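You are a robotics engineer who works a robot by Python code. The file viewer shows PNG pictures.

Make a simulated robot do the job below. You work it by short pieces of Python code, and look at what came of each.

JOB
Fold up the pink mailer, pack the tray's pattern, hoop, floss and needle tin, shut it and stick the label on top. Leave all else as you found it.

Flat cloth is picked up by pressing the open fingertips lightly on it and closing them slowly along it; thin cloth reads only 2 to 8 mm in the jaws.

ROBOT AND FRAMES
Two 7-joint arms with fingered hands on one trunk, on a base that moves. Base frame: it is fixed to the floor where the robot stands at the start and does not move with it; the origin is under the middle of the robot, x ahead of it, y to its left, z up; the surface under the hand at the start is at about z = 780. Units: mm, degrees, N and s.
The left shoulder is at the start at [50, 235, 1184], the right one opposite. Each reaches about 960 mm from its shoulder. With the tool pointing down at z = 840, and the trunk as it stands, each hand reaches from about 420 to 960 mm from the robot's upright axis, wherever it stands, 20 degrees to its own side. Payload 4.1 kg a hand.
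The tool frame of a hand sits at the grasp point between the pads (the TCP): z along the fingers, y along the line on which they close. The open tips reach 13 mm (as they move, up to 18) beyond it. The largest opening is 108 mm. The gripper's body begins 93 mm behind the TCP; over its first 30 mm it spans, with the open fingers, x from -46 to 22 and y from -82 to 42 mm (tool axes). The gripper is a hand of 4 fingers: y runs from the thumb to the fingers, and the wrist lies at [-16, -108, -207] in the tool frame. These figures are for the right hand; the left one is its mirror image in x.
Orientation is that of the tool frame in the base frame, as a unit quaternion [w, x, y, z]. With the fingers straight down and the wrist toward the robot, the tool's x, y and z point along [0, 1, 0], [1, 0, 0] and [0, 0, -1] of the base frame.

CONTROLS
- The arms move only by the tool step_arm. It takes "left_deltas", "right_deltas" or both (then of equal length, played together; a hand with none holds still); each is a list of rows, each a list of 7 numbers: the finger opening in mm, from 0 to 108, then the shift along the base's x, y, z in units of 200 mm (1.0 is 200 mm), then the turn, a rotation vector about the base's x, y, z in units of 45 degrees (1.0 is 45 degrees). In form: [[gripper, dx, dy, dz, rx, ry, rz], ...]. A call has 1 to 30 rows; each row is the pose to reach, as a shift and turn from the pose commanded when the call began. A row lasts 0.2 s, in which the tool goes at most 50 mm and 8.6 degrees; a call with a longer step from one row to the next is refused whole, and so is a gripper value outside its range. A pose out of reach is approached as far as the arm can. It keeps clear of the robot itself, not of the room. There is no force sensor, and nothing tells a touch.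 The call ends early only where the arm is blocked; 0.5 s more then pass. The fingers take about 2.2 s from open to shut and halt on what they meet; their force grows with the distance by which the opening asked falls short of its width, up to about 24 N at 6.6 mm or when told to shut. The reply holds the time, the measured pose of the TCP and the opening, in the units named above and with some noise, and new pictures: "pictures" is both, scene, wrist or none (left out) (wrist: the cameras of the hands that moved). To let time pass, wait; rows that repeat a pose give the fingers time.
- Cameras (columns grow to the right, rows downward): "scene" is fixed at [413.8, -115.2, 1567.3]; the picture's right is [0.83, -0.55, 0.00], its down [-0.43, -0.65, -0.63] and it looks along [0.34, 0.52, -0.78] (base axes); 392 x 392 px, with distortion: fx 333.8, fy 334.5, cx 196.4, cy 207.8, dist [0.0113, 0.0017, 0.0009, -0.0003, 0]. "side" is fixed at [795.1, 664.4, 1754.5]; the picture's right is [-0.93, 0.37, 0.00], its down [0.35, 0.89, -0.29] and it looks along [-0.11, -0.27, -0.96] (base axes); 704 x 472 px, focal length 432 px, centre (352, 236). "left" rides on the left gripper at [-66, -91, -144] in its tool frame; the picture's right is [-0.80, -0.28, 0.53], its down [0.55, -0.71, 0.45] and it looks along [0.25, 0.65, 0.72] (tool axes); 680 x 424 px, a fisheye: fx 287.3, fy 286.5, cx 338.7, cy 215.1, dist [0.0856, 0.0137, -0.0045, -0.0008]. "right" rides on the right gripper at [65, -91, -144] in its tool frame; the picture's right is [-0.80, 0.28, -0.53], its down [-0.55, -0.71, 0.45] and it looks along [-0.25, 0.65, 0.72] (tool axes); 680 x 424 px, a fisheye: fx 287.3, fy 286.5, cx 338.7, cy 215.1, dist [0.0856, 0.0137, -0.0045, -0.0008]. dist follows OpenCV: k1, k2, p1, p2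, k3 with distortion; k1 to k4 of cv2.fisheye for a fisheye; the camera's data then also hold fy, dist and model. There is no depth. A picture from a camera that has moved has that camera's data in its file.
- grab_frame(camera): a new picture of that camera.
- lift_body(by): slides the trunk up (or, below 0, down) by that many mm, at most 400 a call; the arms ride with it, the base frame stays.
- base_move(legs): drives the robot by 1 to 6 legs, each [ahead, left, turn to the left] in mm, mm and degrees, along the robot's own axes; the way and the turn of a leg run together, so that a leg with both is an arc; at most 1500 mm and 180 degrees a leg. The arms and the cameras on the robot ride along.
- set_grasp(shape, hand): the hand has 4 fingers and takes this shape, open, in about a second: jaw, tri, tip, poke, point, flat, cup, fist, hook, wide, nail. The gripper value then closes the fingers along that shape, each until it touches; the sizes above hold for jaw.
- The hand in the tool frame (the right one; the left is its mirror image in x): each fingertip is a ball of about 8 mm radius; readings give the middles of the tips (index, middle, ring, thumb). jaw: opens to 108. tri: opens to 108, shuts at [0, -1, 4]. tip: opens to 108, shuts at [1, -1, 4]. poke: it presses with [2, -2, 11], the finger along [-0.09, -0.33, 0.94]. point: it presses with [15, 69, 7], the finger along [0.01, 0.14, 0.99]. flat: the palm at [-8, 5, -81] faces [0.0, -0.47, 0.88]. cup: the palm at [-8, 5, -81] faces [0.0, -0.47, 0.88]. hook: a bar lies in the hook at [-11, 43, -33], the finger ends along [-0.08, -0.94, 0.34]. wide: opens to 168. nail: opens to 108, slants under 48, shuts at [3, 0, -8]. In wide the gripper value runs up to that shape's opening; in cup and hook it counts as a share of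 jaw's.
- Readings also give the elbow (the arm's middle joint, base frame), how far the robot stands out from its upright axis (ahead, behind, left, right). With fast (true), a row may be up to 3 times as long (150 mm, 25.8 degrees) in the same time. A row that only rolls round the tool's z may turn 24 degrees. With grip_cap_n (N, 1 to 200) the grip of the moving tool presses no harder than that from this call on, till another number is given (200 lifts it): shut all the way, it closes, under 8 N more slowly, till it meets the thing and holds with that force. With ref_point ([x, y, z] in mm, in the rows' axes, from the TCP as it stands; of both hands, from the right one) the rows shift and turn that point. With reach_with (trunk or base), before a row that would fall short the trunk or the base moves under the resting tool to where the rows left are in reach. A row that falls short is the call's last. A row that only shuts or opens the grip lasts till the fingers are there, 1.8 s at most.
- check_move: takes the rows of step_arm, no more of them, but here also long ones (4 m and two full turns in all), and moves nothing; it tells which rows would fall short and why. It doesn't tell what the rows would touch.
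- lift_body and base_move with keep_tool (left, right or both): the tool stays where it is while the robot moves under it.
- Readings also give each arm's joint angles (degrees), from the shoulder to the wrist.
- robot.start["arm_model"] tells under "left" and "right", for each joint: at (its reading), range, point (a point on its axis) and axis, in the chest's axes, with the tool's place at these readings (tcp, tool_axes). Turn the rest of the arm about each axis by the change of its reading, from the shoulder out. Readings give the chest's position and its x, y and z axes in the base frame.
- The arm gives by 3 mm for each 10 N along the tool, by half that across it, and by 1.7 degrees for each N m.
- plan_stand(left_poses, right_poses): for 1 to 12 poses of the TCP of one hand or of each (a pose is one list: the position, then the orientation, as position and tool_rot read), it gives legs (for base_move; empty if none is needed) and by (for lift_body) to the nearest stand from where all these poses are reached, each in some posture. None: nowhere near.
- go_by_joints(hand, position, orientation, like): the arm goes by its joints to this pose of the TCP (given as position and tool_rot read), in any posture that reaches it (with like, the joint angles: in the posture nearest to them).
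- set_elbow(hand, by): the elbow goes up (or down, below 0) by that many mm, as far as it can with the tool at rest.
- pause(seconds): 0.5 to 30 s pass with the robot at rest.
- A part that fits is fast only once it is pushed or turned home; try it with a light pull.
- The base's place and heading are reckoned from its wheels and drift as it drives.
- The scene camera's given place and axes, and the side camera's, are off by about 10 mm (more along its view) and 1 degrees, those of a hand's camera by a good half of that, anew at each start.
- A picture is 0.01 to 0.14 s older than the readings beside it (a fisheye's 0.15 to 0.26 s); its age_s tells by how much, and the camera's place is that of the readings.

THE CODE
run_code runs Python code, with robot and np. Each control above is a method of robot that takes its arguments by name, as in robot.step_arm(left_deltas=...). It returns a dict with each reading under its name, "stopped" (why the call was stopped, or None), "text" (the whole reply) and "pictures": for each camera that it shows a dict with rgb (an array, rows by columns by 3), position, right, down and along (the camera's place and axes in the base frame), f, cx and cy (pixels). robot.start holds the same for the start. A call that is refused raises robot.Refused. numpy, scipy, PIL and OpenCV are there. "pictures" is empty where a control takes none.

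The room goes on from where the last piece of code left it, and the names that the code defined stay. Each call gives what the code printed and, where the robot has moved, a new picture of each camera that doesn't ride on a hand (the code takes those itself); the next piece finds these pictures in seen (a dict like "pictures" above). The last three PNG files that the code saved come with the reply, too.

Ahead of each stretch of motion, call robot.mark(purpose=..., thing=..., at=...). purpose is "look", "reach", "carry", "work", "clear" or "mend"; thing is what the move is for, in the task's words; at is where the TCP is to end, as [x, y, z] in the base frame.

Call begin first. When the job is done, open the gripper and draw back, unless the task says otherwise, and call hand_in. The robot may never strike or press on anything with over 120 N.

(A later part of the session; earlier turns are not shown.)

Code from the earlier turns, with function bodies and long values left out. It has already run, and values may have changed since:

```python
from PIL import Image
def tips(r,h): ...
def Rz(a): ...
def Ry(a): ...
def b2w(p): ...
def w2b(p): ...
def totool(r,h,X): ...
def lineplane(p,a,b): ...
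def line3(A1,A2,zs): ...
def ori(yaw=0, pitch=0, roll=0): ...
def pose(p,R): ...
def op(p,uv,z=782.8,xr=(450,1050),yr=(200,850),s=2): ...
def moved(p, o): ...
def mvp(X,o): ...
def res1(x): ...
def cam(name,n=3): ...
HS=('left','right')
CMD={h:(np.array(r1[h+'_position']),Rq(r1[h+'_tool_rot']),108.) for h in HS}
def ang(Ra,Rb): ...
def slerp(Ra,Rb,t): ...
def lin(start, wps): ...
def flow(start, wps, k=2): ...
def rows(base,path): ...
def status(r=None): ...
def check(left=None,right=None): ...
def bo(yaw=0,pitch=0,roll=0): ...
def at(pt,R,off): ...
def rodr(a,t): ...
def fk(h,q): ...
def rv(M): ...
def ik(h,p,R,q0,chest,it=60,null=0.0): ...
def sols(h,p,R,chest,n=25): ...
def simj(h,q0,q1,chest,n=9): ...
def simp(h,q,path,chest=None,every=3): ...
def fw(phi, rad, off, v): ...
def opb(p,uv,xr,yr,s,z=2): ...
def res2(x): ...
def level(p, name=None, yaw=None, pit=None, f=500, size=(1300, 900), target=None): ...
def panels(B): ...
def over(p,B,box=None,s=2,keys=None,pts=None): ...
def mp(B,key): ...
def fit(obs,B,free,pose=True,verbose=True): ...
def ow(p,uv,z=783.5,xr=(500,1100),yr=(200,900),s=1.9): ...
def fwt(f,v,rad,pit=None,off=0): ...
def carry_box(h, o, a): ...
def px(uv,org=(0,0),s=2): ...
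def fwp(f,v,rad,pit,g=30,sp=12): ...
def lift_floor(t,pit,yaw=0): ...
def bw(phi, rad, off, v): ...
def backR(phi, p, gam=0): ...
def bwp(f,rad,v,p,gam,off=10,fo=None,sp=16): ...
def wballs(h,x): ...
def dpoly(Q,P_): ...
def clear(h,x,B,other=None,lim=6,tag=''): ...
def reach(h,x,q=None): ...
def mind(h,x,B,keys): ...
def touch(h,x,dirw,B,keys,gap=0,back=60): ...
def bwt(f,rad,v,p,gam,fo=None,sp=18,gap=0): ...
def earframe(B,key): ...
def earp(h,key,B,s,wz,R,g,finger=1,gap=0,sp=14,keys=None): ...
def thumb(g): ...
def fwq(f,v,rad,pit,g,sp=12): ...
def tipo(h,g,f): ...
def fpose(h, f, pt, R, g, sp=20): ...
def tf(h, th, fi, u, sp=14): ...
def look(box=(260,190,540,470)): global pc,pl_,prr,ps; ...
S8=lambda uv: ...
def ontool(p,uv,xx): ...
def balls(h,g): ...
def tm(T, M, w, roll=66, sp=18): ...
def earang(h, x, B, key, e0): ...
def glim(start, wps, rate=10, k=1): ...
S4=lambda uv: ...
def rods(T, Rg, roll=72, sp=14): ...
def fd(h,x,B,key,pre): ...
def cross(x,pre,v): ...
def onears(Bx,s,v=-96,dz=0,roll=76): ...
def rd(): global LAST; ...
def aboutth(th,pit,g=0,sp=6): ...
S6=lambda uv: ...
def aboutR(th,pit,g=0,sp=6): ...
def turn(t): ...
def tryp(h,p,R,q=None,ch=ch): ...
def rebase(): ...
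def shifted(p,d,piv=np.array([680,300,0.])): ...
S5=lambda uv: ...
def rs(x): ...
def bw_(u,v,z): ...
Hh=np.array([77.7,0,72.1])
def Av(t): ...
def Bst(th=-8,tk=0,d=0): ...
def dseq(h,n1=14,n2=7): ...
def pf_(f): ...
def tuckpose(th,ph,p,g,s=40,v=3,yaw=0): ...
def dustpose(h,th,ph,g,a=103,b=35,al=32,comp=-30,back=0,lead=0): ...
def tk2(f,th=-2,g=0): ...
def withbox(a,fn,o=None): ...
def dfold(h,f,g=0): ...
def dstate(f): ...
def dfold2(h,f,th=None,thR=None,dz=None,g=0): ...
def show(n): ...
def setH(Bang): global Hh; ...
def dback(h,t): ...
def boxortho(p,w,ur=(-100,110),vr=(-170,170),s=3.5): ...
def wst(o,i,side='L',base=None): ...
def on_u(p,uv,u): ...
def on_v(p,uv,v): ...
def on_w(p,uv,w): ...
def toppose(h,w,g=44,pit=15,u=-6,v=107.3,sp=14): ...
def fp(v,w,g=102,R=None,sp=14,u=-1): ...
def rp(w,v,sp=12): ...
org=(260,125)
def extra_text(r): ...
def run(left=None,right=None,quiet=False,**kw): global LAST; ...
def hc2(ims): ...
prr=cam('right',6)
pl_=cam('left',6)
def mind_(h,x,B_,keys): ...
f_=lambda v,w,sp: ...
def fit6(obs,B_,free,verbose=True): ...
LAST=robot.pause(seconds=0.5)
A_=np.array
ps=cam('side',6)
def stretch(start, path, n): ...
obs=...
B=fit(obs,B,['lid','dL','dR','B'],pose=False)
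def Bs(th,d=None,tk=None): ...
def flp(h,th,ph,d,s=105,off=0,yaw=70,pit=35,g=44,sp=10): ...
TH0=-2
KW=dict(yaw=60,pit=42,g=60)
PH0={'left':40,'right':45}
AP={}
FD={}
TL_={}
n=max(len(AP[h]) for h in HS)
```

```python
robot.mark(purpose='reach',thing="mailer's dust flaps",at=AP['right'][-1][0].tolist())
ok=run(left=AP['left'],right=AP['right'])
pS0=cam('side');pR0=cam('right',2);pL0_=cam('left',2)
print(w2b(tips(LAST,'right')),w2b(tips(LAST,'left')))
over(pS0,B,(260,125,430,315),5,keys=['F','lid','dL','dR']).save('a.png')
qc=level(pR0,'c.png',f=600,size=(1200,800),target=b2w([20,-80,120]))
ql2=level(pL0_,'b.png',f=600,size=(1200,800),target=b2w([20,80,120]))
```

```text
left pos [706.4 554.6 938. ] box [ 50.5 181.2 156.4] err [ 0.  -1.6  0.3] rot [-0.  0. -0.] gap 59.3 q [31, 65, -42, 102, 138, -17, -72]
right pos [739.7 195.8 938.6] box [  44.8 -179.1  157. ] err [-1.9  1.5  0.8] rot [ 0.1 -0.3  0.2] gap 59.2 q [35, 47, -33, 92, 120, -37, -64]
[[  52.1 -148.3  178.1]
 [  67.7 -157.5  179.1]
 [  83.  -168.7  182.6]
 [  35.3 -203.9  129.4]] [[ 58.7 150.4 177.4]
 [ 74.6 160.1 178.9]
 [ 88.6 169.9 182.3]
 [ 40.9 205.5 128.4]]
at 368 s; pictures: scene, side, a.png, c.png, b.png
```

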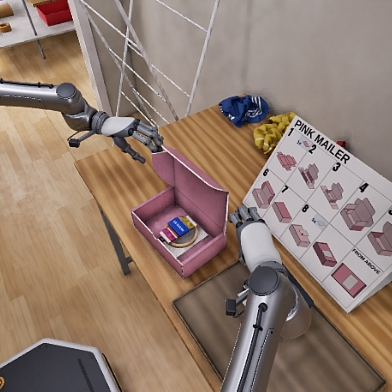

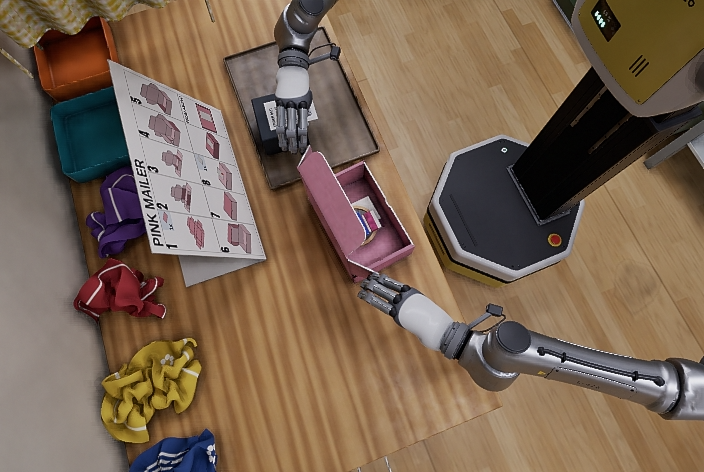

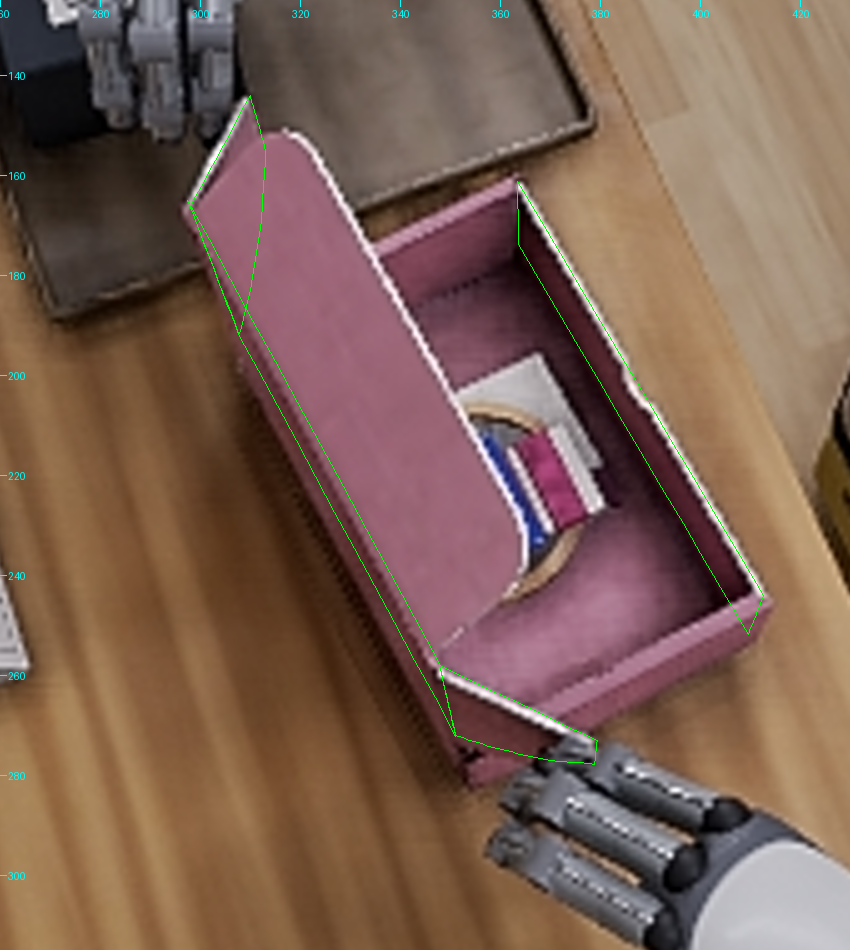

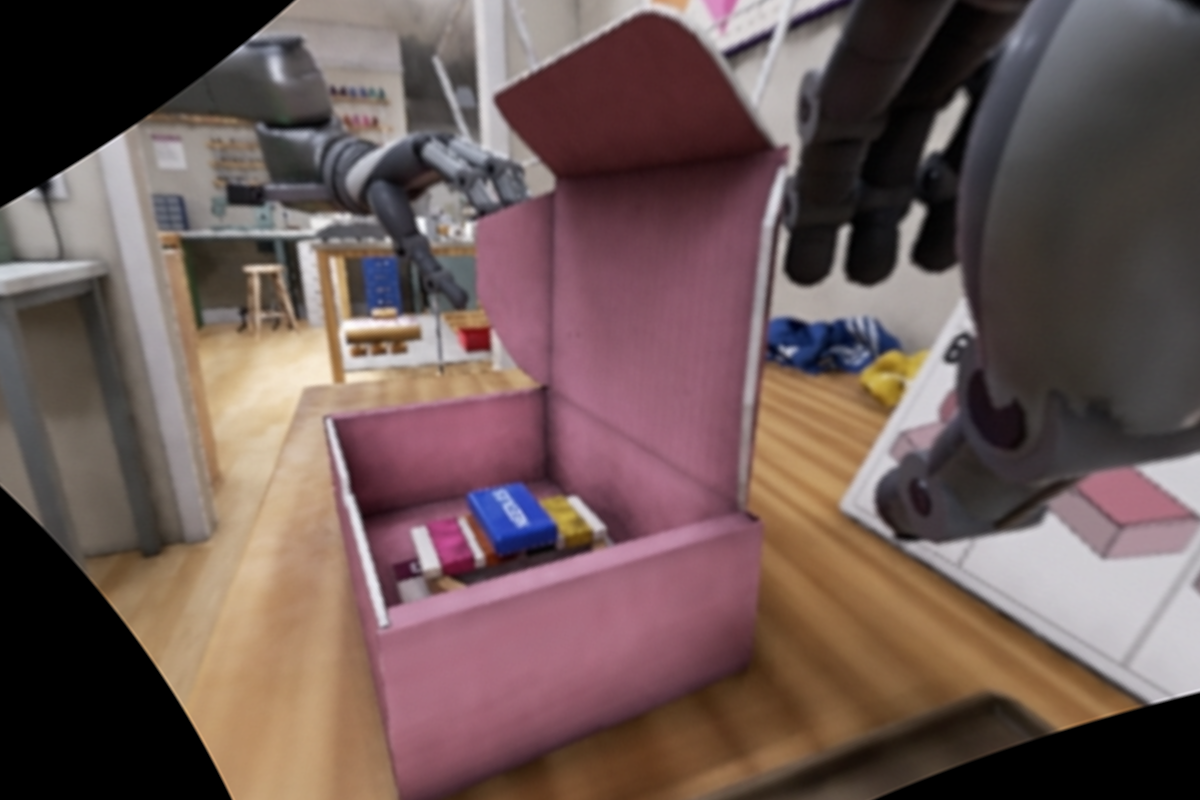

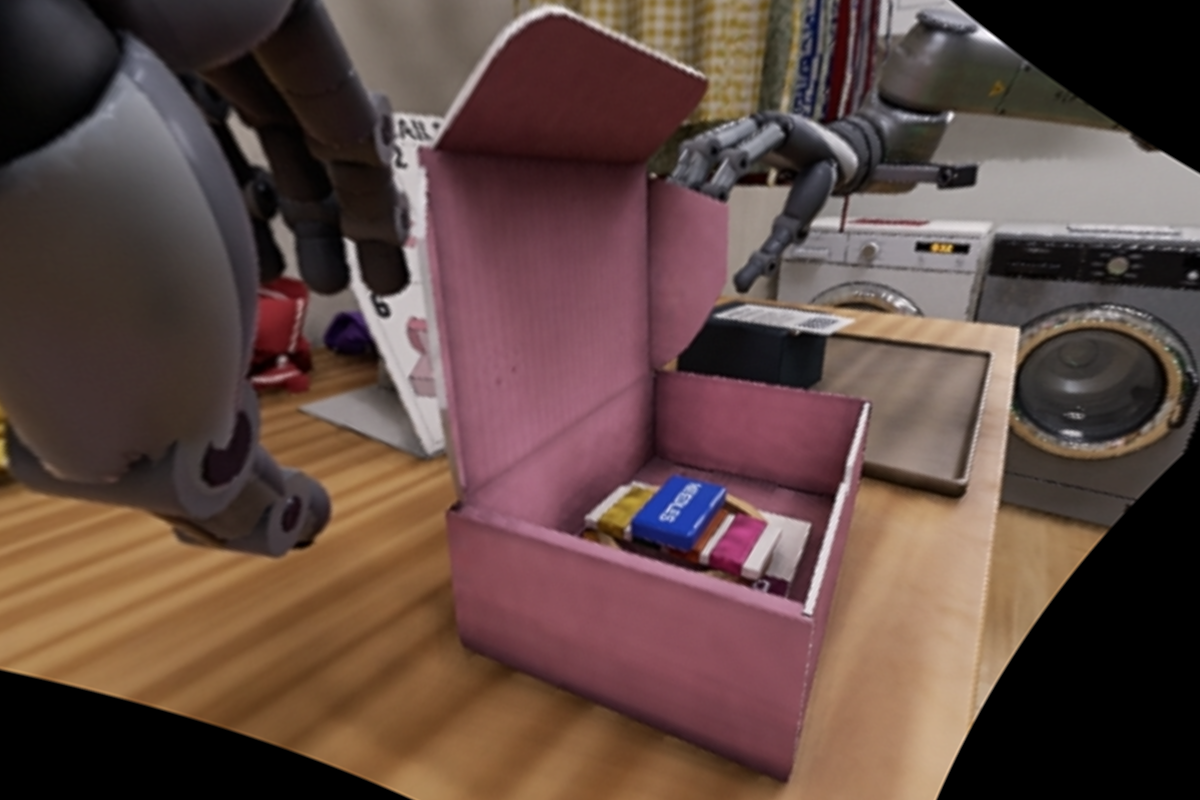

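```python
robot.mark(purpose='work',thing="mailer's dust flaps: fold them in",at=FD['right'][-1][0].tolist())
ok=run(left=FD['left'],right=FD['right'])
look()
print(w2b(tips(LAST,'right')),w2b(tips(LAST,'left')))
over(ps,Bs(1,98),(260,125,430,315),5,keys=['F','lid','dL','dR']).save('a.png')
qc=level(prr,'c.png',f=700,size=(1200,900),target=b2w([20,-80,120]))
ql2=level(pl_,'b.png',f=700,size=(1200,900),target=b2w([20,80,120]))
```

```text
left pos [684.5 509.1 938.8] box [ 23.8 138.3 157.2] err [0.4 0.7 2.6] rot [0. 0. 0.] gap 60.1 q [37, 66, -53, 110, 136, -5, -68]
right pos [714.5 234.  936.8] box [  23.9 -138.4  155.2] err [ 0.6 -0.6  0.6] rot [ 0.2 -0.2  0.1] gap 60.0 q [35, 49, -40, 100, 115, -28, -57]
[[  31.2 -106.8  178.3]
 [  46.8 -116.9  177.3]
 [  62.  -128.1  180.8]
 [  14.3 -163.1  127.6]] [[ 31.4 107.6 178.5]
 [ 48.  117.2 179.6]
 [ 61.9 127.  183.1]
 [ 14.1 162.6 129.3]]
at 370 s; pictures: scene, side, a.png, c.png, b.png
```

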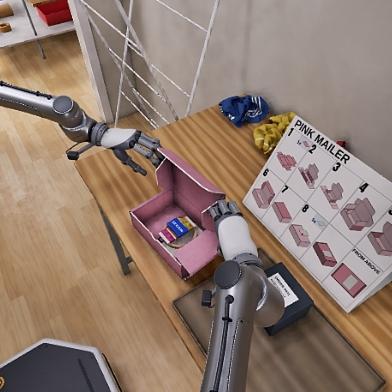

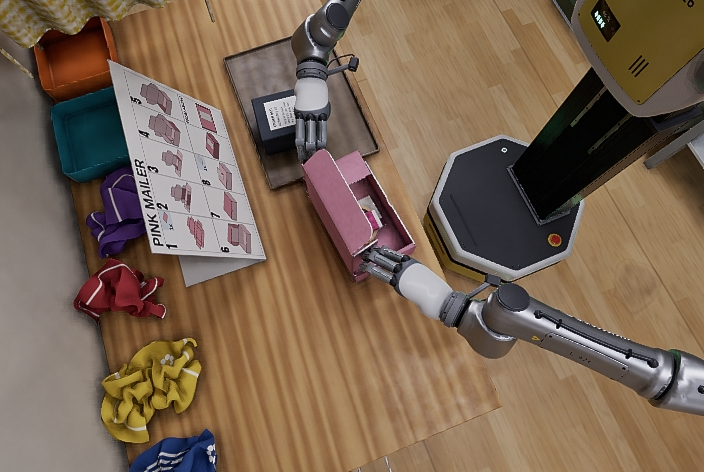

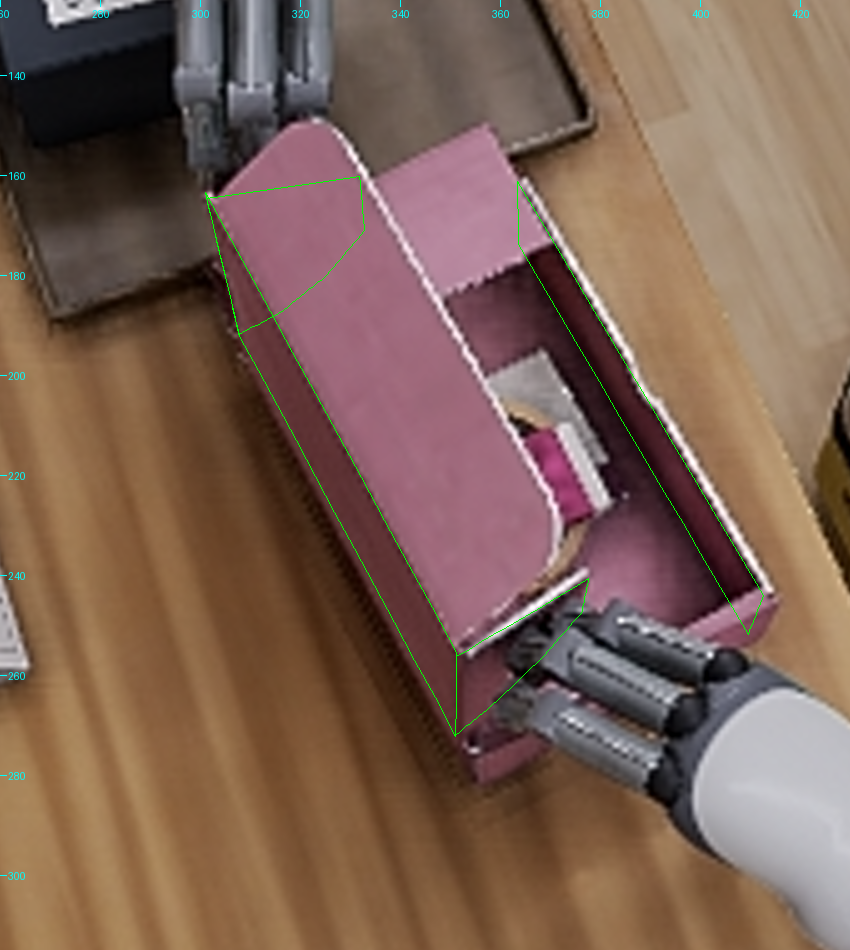

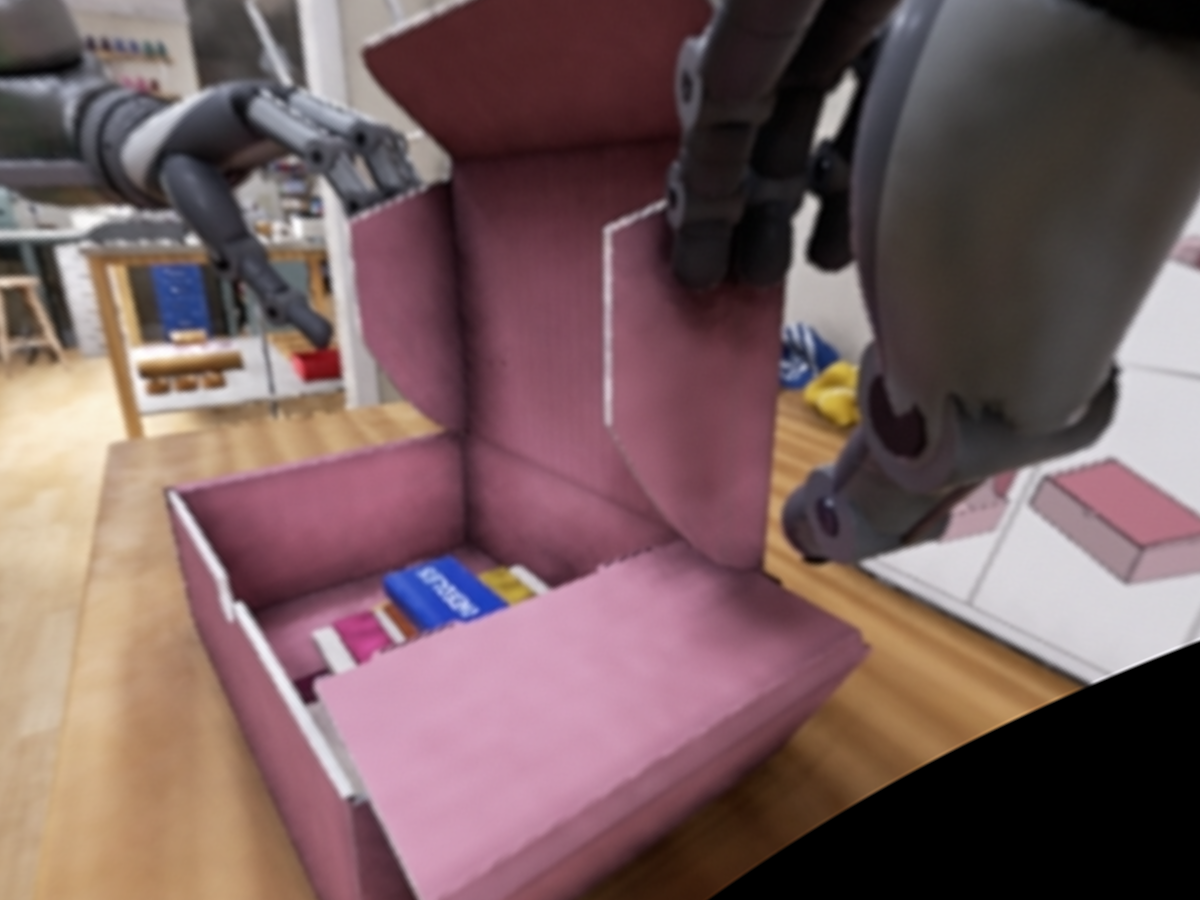

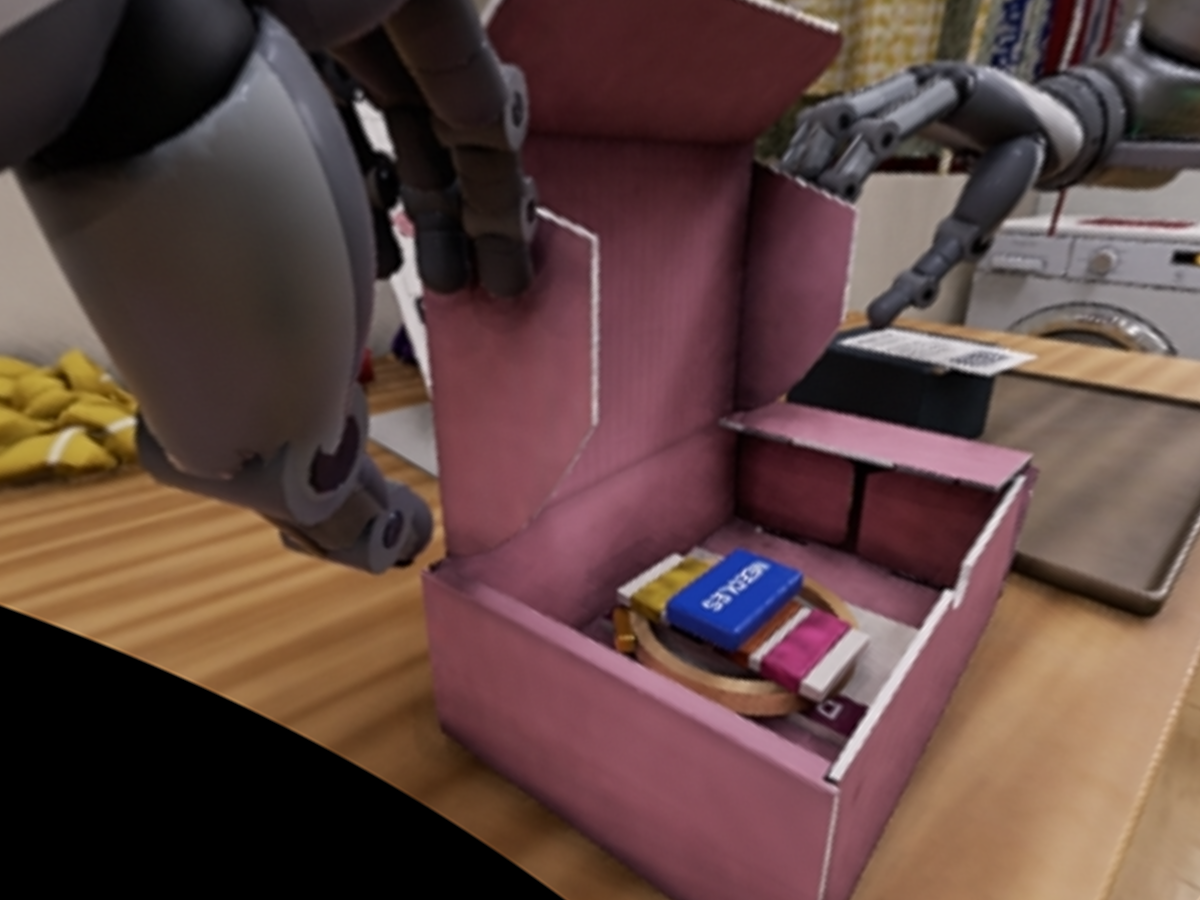

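```python
ims=[Image.fromarray(level(pL0_,None,f=2600,size=(1300,620),target=b2w([0,-107,42]))['rgb']),Image.fromarray(level(pR0,None,f=2600,size=(1300,620),target=b2w([0,107,42]))['rgb'])]
def vc(ims):
    o=Image.new('RGB',(max(i.width for i in ims),sum(i.height for i in ims)));y=0
    for i in ims:o.paste(i,(0,y));y+=i.height
    return o
vc(ims).save('a.png')
ims=[Image.fromarray(level(pR0,None,f=2600,size=(650,500),target=b2w([65,-110,78]))['rgb']),Image.fromarray(level(pL0_,None,f=2600,size=(650,500),target=b2w([65,110,78]))['rgb'])]
ims2=[Image.fromarray(level(pR0,None,f=2600,size=(650,500),target=b2w([-70,-110,70]))['rgb']),Image.fromarray(level(pL0_,None,f=2600,size=(650,500),target=b2w([-70,110,70]))['rgb'])]
vc([hc2(ims),hc2(ims2)]).save('b.png')
pl_=cam('left',8);prr=cam('right',8)
ims=[Image.fromarray(level(pl_,None,f=2400,size=(1300,620),target=b2w([0,-107,42]))['rgb']),Image.fromarray(level(prr,None,f=2400,size=(1300,620),target=b2w([0,107,42]))['rgb'])]
vc(ims).save('c.png')
print(w2b(pL0_['position']),w2b(pR0['position']),w2b(pl_['position']),w2b(prr['position']))
```

```text
[-86.  286.8 204.8] [ -87.2 -284.3  191.2] [-112.   241.9  205. ] [-109.5 -242.2  191.2]
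at 370 s; pictures: a.png, b.png, c.png
```

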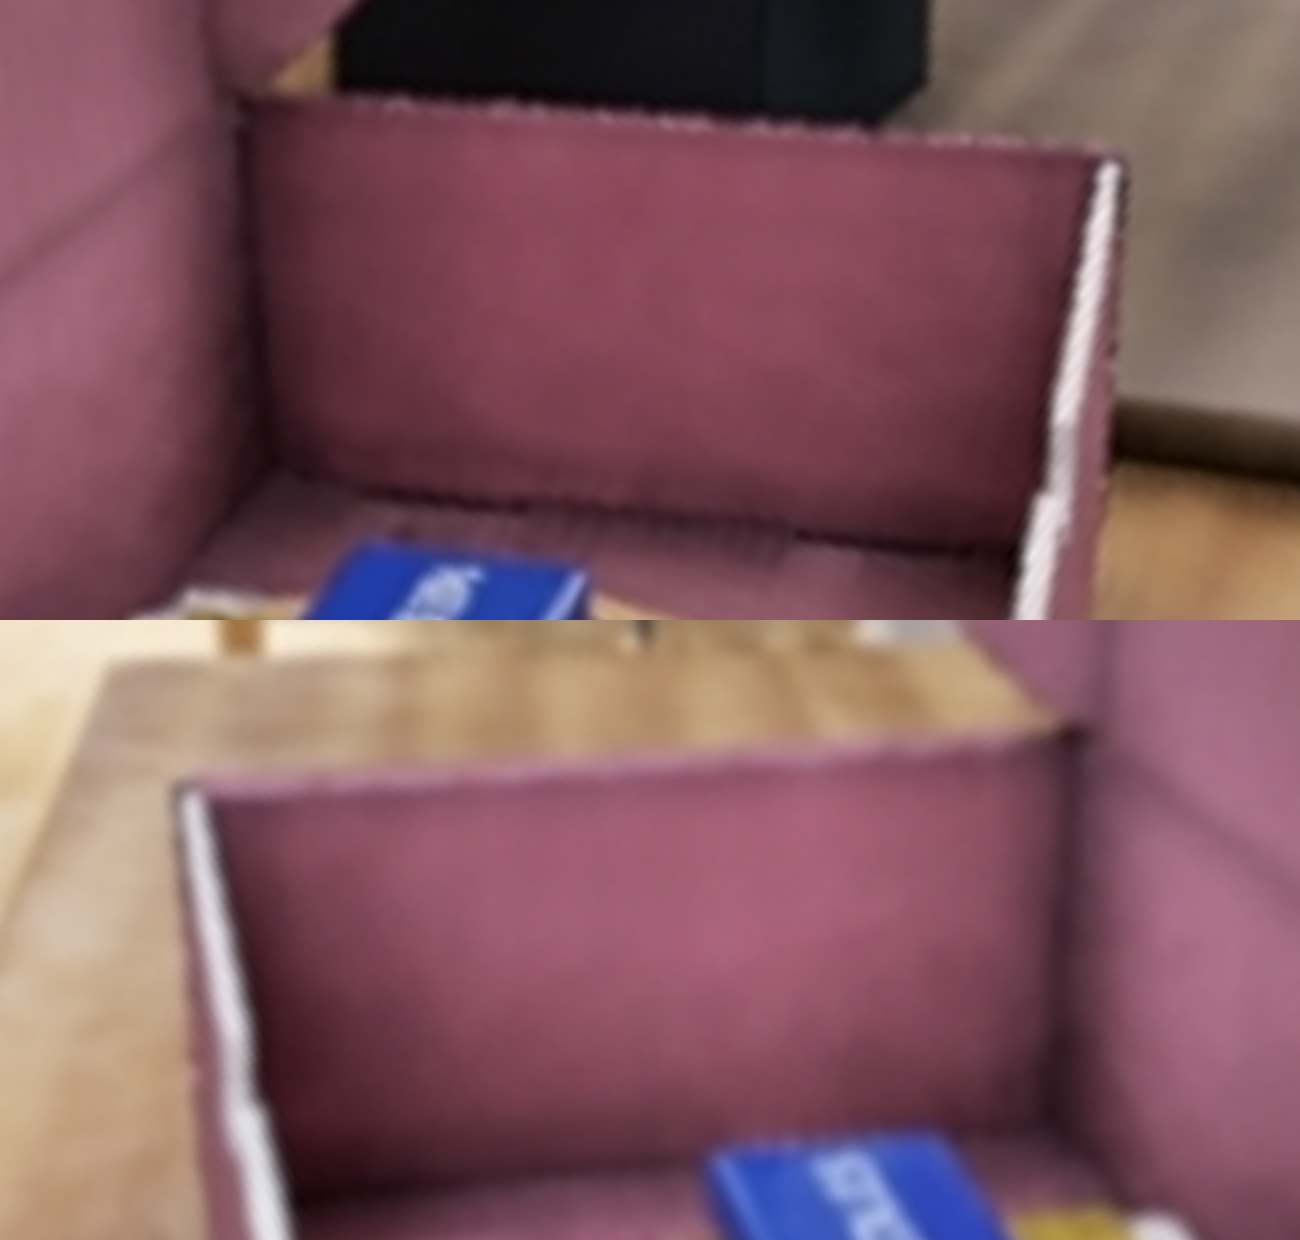

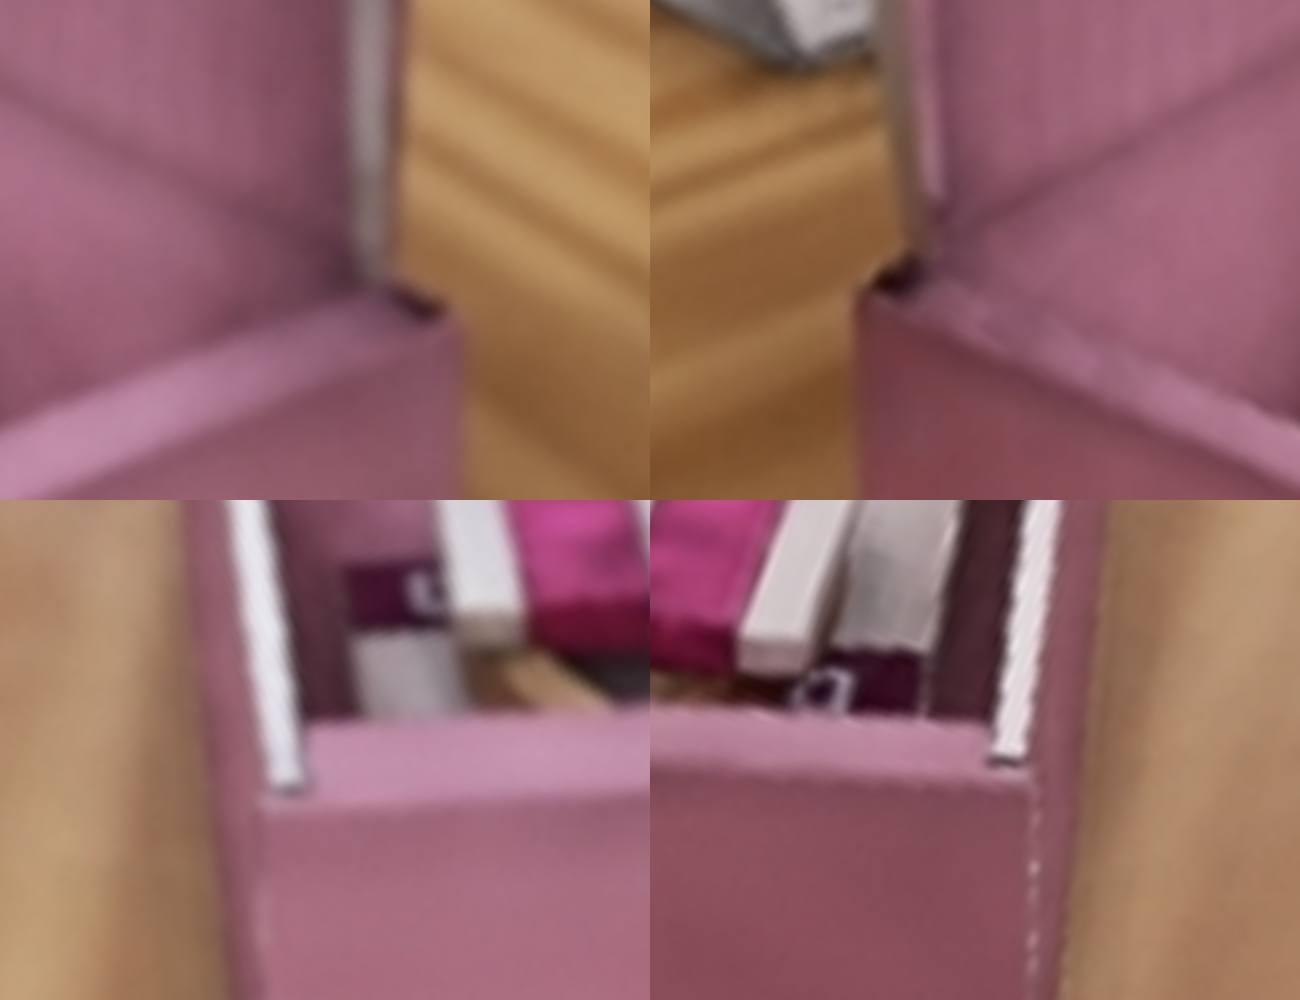

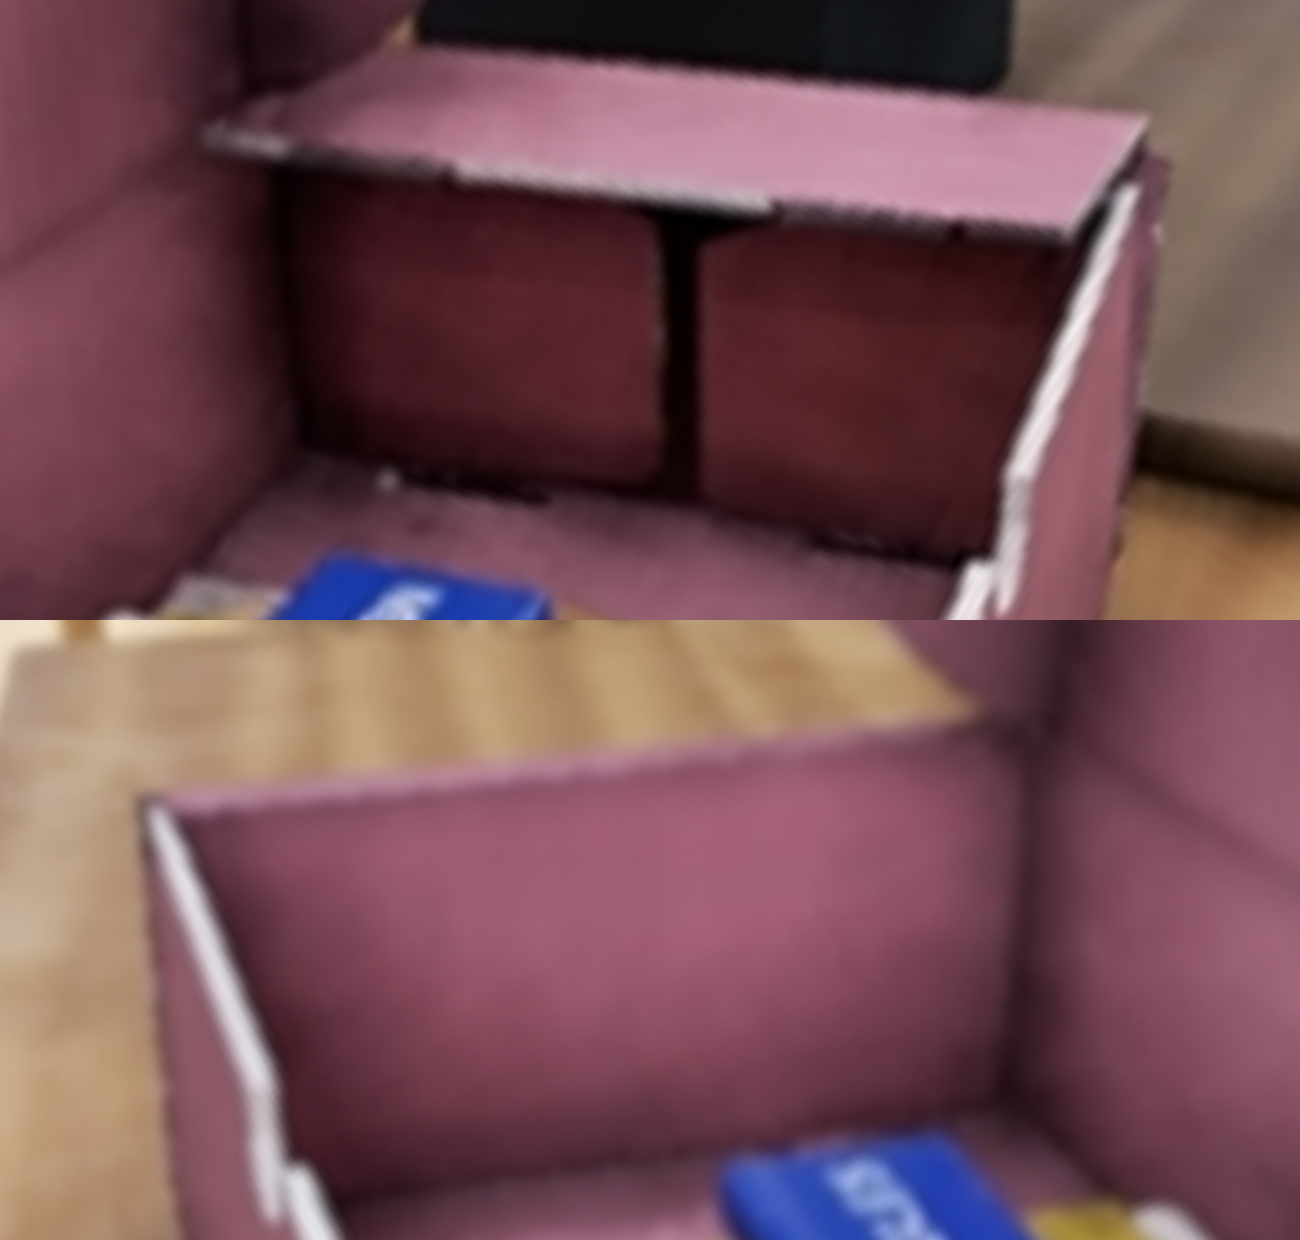

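```python
obs=[(ps,('F',1),px((523,180),org,5)),(ps,('F',2),px((771,590),org,5)),(ps,('lid',1),px((208,196),org,5)),(ps,('lid',2),px((462,654),org,5)),
     (ps,('oL',1),px((777,599),org,5)),(ps,('oL',3),px((482,785),org,5)),(ps,('iR',1),px((555,240),org,5)),(ps,('iR',0),px((487,124),org,5)),(ps,('dL',4),px((587,572),org,5)),
     (qc,('iR',1),A_([316,681.])),(qc,('F',1),A_([352,795.])),(qc,('F',2),A_([172,492.])),(qc,('oR',2),A_([868,648.])),(qc,('dR',4),A_([607,230.])),(qc,('dR',3),A_([608,422.])),
     (ql2,('F',2),A_([835,779.])),(ql2,('F',1),A_([1022,478.])),(ql2,('iR',1),A_([998,488.])),(ql2,('iR',2),A_([723,422.])),(ql2,('iR',0),A_([1030,455.])),(ql2,('dL',4),A_([596,238.])),(ql2,('dL',3),A_([596,422.])),(ql2,('oL',2),A_([424,570.]))]
b=fit(obs,dict(Bs(2,97),oR=65,iR=120),['oR','iR','lid','dL','dR','F'])
print(np.round(panels(b)['iR']))
```

```text
{'o': array([671.8, 369.1, 781.6]), 'a': np.float64(6.3281670178948035)} {'F': 91.2, 'B': 89.0, 'eFL': 90.0, 'eFR': 85.8, 'eBL': 90.0, 'lid': 1.0, 'oL': 89.0, 'iL': 180.0, 'eBR': 84.2, 'oR': 60.5, 'iR': 114.3, 'tuck': 51.0, 'dL': 100.2, 'dR': 96.4} 
res [ 1.2 -0.8  1.   0.8  0.2 -1.5 -0.1 -0.7  1.6 -1.  -1.  -0.7 -0.8 -0.3  0.1 -0.6  1.5 -0.2  0.4 -0.1 -0.5 -3.6 -0.1 -3.9  0.2 -0.6  0.6 -1.   0.1 -2.  -0.8
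  0.4  0.  -2.3 -0.8  0.3 -1.7 -0.5  0.6  0.4  0.3  0.   0.4 -1.3 -0.2  0.2]
[[ -71. -147.   70.]
 [ -68.  -78.   76.]
 [  68.  -78.   76.]
 [  71. -147.   70.]]
at 370 s; pictures: none, as the robot has not moved
```

```python
B=dict(b);Bn=dict(B,dL=48,dR=50,lid=0)
UN={}
for h in HS:
    sg=1 if h=='left' else -1
    R_=bo(-sg*60,42)
    un=[flp(h,0,ph,d,**KW)[:3] for ph,d in ((90,42),(78,45),(66,48),(55,51))]
    w3=fpose(h,'i',[44,sg*158,176],R_,60,16)
    if h=='left':
        end=toppose(h,92,v=112.5,u=-22,sp=14)
        w2=fpose(h,'i',[8,162,150],slerp(R_,end[1],0.15),56,24)
        w1=fpose(h,'i',[-28,130,112],slerp(R_,end[1],0.8),46,22)
        rest=glim(un[-1],[w3,w2,w1,end],10,1)
        rest+=lin(end[:3],[toppose(h,81,v=112.5,u=-22,sp=6),toppose(h,72.5,v=112.5,u=-22,sp=3)])
    else:
        end=tf(h,(161,52),(92,90),-22,14)
        w2=fpose(h,'i',[8,-162,150],slerp(R_,end[1],0.15),60,24)
        w1=fpose(h,'i',[-32,-125,114],slerp(R_,end[1],0.8),62,22)
        rest=glim(un[-1],[w3,w2,w1,end],10,1)
    UN[h]=un+rest
    for i,x in enumerate(UN[h][4:]): clear(h,x,Bn,None,lim=7,tag='%s %d %s th %s'%(h,i,np.round(w2b(x[0]+x[1]@tipo(h,x[2],'i'))),np.round(w2b(x[0]+x[1]@tipo(h,x[2],'t')))))
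check(left=UN['left'],right=UN['right'])
KR=[((141,52),(84,88)),((129,53),(82,82)),((123,54),(82,76))]
W=[tf('right',a_,b_,-22,7) for a_,b_ in KR];print([round(w[2]) for w in W])
```

```text
left 0 [ 41. 149. 177.] th [ 24. 205. 127.] dL:itip 0
left 1 [ 39. 156. 173.] th [ 22. 212. 124.] dL:itip 4
left 2 [ 26. 160. 163.] th [ 11. 216. 117.] dL:itip 5
left 3 [ 11. 159. 151.] th [ -2. 216. 108.] 
left 4 [ -1. 153. 140.] th [ -9. 212. 103.] 
left 5 [-10. 145. 131.] th [-13. 205. 100.] dL:r2 0
left 6 [-19. 137. 121.] th [-18. 197.  96.] dL:r1 4
left 7 [-26. 130. 112.] th [-20. 189.  91.] 
left 8 [-30. 121. 102.] th [-21. 180.  85.] 
left 9 [-31. 112.  92.] th [-20. 170.  78.] dL:palm 5
left 10 [-31. 112.  86.] th [-20. 170.  72.] dL:palm 5; oL:itip 5; iL:itip 4
left 11 [-31. 112.  81.] th [-20. 170.  67.] eFL:itip 5; dL:palm 5; oL:itip -1; iL:itip -1
left 12 [-31. 112.  78.] th [-20. 170.  64.] eFL:itip 2; dL:palm 5; oL:itip -3; iL:itip -4
left 13 [-31. 112.  75.] th [-20. 170.  61.] eFL:itip -1; dL:palm 5; oL:itip -5; iL:itip -6
left 14 [-31. 112.  72.] th [-20. 170.  58.] eFL:itip -3; dL:palm 5; oL:itip -5; iL:itip -6
right 0 [  41. -149.  177.] th [  24. -205.  127.] dR:itip 2
right 1 [  39. -156.  173.] th [  22. -212.  124.] dR:itip 6
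right 2 [  26. -160.  163.] th [  11. -217.  115.] dR:itip 6
right 3 [  10. -159.  150.] th [  -3. -217.  103.] 
right 4 [  -5. -149.  138.] th [ -12. -211.   93.] 
right 5 [ -18. -137.  126.] th [ -19. -202.   84.] dR:r2 2
right 6 [ -29. -125.  115.] th [ -23. -192.   76.] 
right 7 [ -32. -114.  106.] th [ -23. -182.   67.] 
right 8 [ -31. -103.   97.] th [ -20. -171.   60.] 
right 9 [-31. -92.  89.] th [ -18. -161.   52.] dR:palm 4; oR:ttip 6; iR:itip 5
19 rows: every row is in reach
left fingertips at the last pose, as now bent (base frame): [[629.0, 468.0, 857.0], [648.0, 470.0, 859.0], [666.0, 473.0, 863.0], [634.0, 542.0, 840.0]]
right fingertips at the last pose, as now bent (base frame): [[649.0, 274.0, 872.0], [667.0, 276.0, 872.0], [686.0, 277.0, 876.0], [670.0, 209.0, 836.0]]
[52, 40, 31]
at 370 s; pictures: scene, side
```

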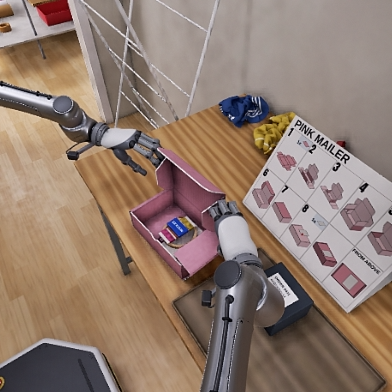

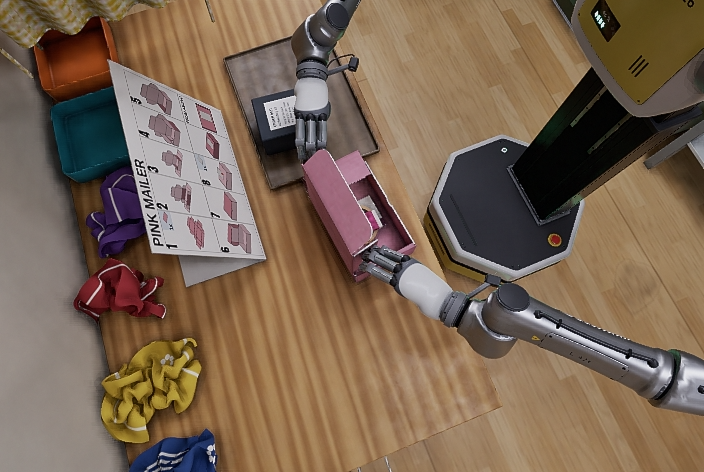

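```python
for h in HS:
    sg=1 if h=='left' else -1
    R_=bo(-sg*60,42)
    un=[flp(h,0,ph,d,**KW)[:3] for ph,d in ((90,42),(78,45),(66,48),(55,51))]
    w3=fpose(h,'i',[42,sg*166,176],R_,60,16)
    end=toppose(h,92,v=112.5,u=-24,sp=14) if h=='left' else tf(h,(161,52),(92,90),-24,14)
    w2=fpose(h,'i',[-4,sg*166,148],slerp(R_,end[1],0.15),56 if h=='left' else 60,24)
    w1=fpose(h,'i',[-36,sg*130,112],slerp(R_,end[1],0.8),46 if h=='left' else 62,22)
    UN[h]=un+glim(un[-1],[w3,w2,w1,end],10,1)
    for i,x in enumerate(UN[h][4:]): clear(h,x,Bn,None,lim=4,tag='%s %d'%(h,i))
robot.mark(purpose='mend',thing="mailer's right side wall: let the flaps go and return to the walls",at=UN['right'][-1][0].tolist())
run(left=UN['left'],right=UN['right'])
look()
print(w2b(tips(LAST,'right')),w2b(tips(LAST,'left')))
over(ps,Bn,(260,125,430,315),5,keys=['F','oL','iR']).save('a.png')
qc=level(prr,'c.png',f=900,size=(1200,800),target=b2w([-30,-90,55]))
ql2=level(pl_,'b.png',f=900,size=(1200,800),target=b2w([-30,70,55]))
```

```text
left 0 dL:itip 2
left 1 
left 2 
left 3 
left 4 
left 5 
left 6 
left 7 
left 8 
left 9 
left 10 
right 0 
right 1 
right 2 
right 3 
right 4 
right 5 
right 6 
right 7 
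right 8 
right 9 
right 10 
right 11 
left pos [633.  506.8 871.1] box [-23.4 141.1  89.5] err [ 1.2 -0.6  1.2] rot [ 0.4 -0.1 -0.1] gap 44.5 q [54, 63, -71, 104, 119, -35, -59]
right pos [659.5 239.3 857.1] box [ -26.5 -127.7   75.5] err [-2.5 -0.4  1.7] rot [0.4 0.1 0.1] gap 63.5 q [42, 40, -42, 82, 119, -64, -76]
[[ -35.2  -91.6   90.5]
 [ -17.8  -91.5   90.8]
 [   1.5  -92.9   94.7]
 [ -22.7 -161.    53.7]] [[-31.8 112.2  93. ]
 [-13.4 110.8  93. ]
 [  3.8 111.   96.4]
 [-21.3 169.2  78.9]]
at 374 s; pictures: scene, side, a.png, c.png, b.png
```

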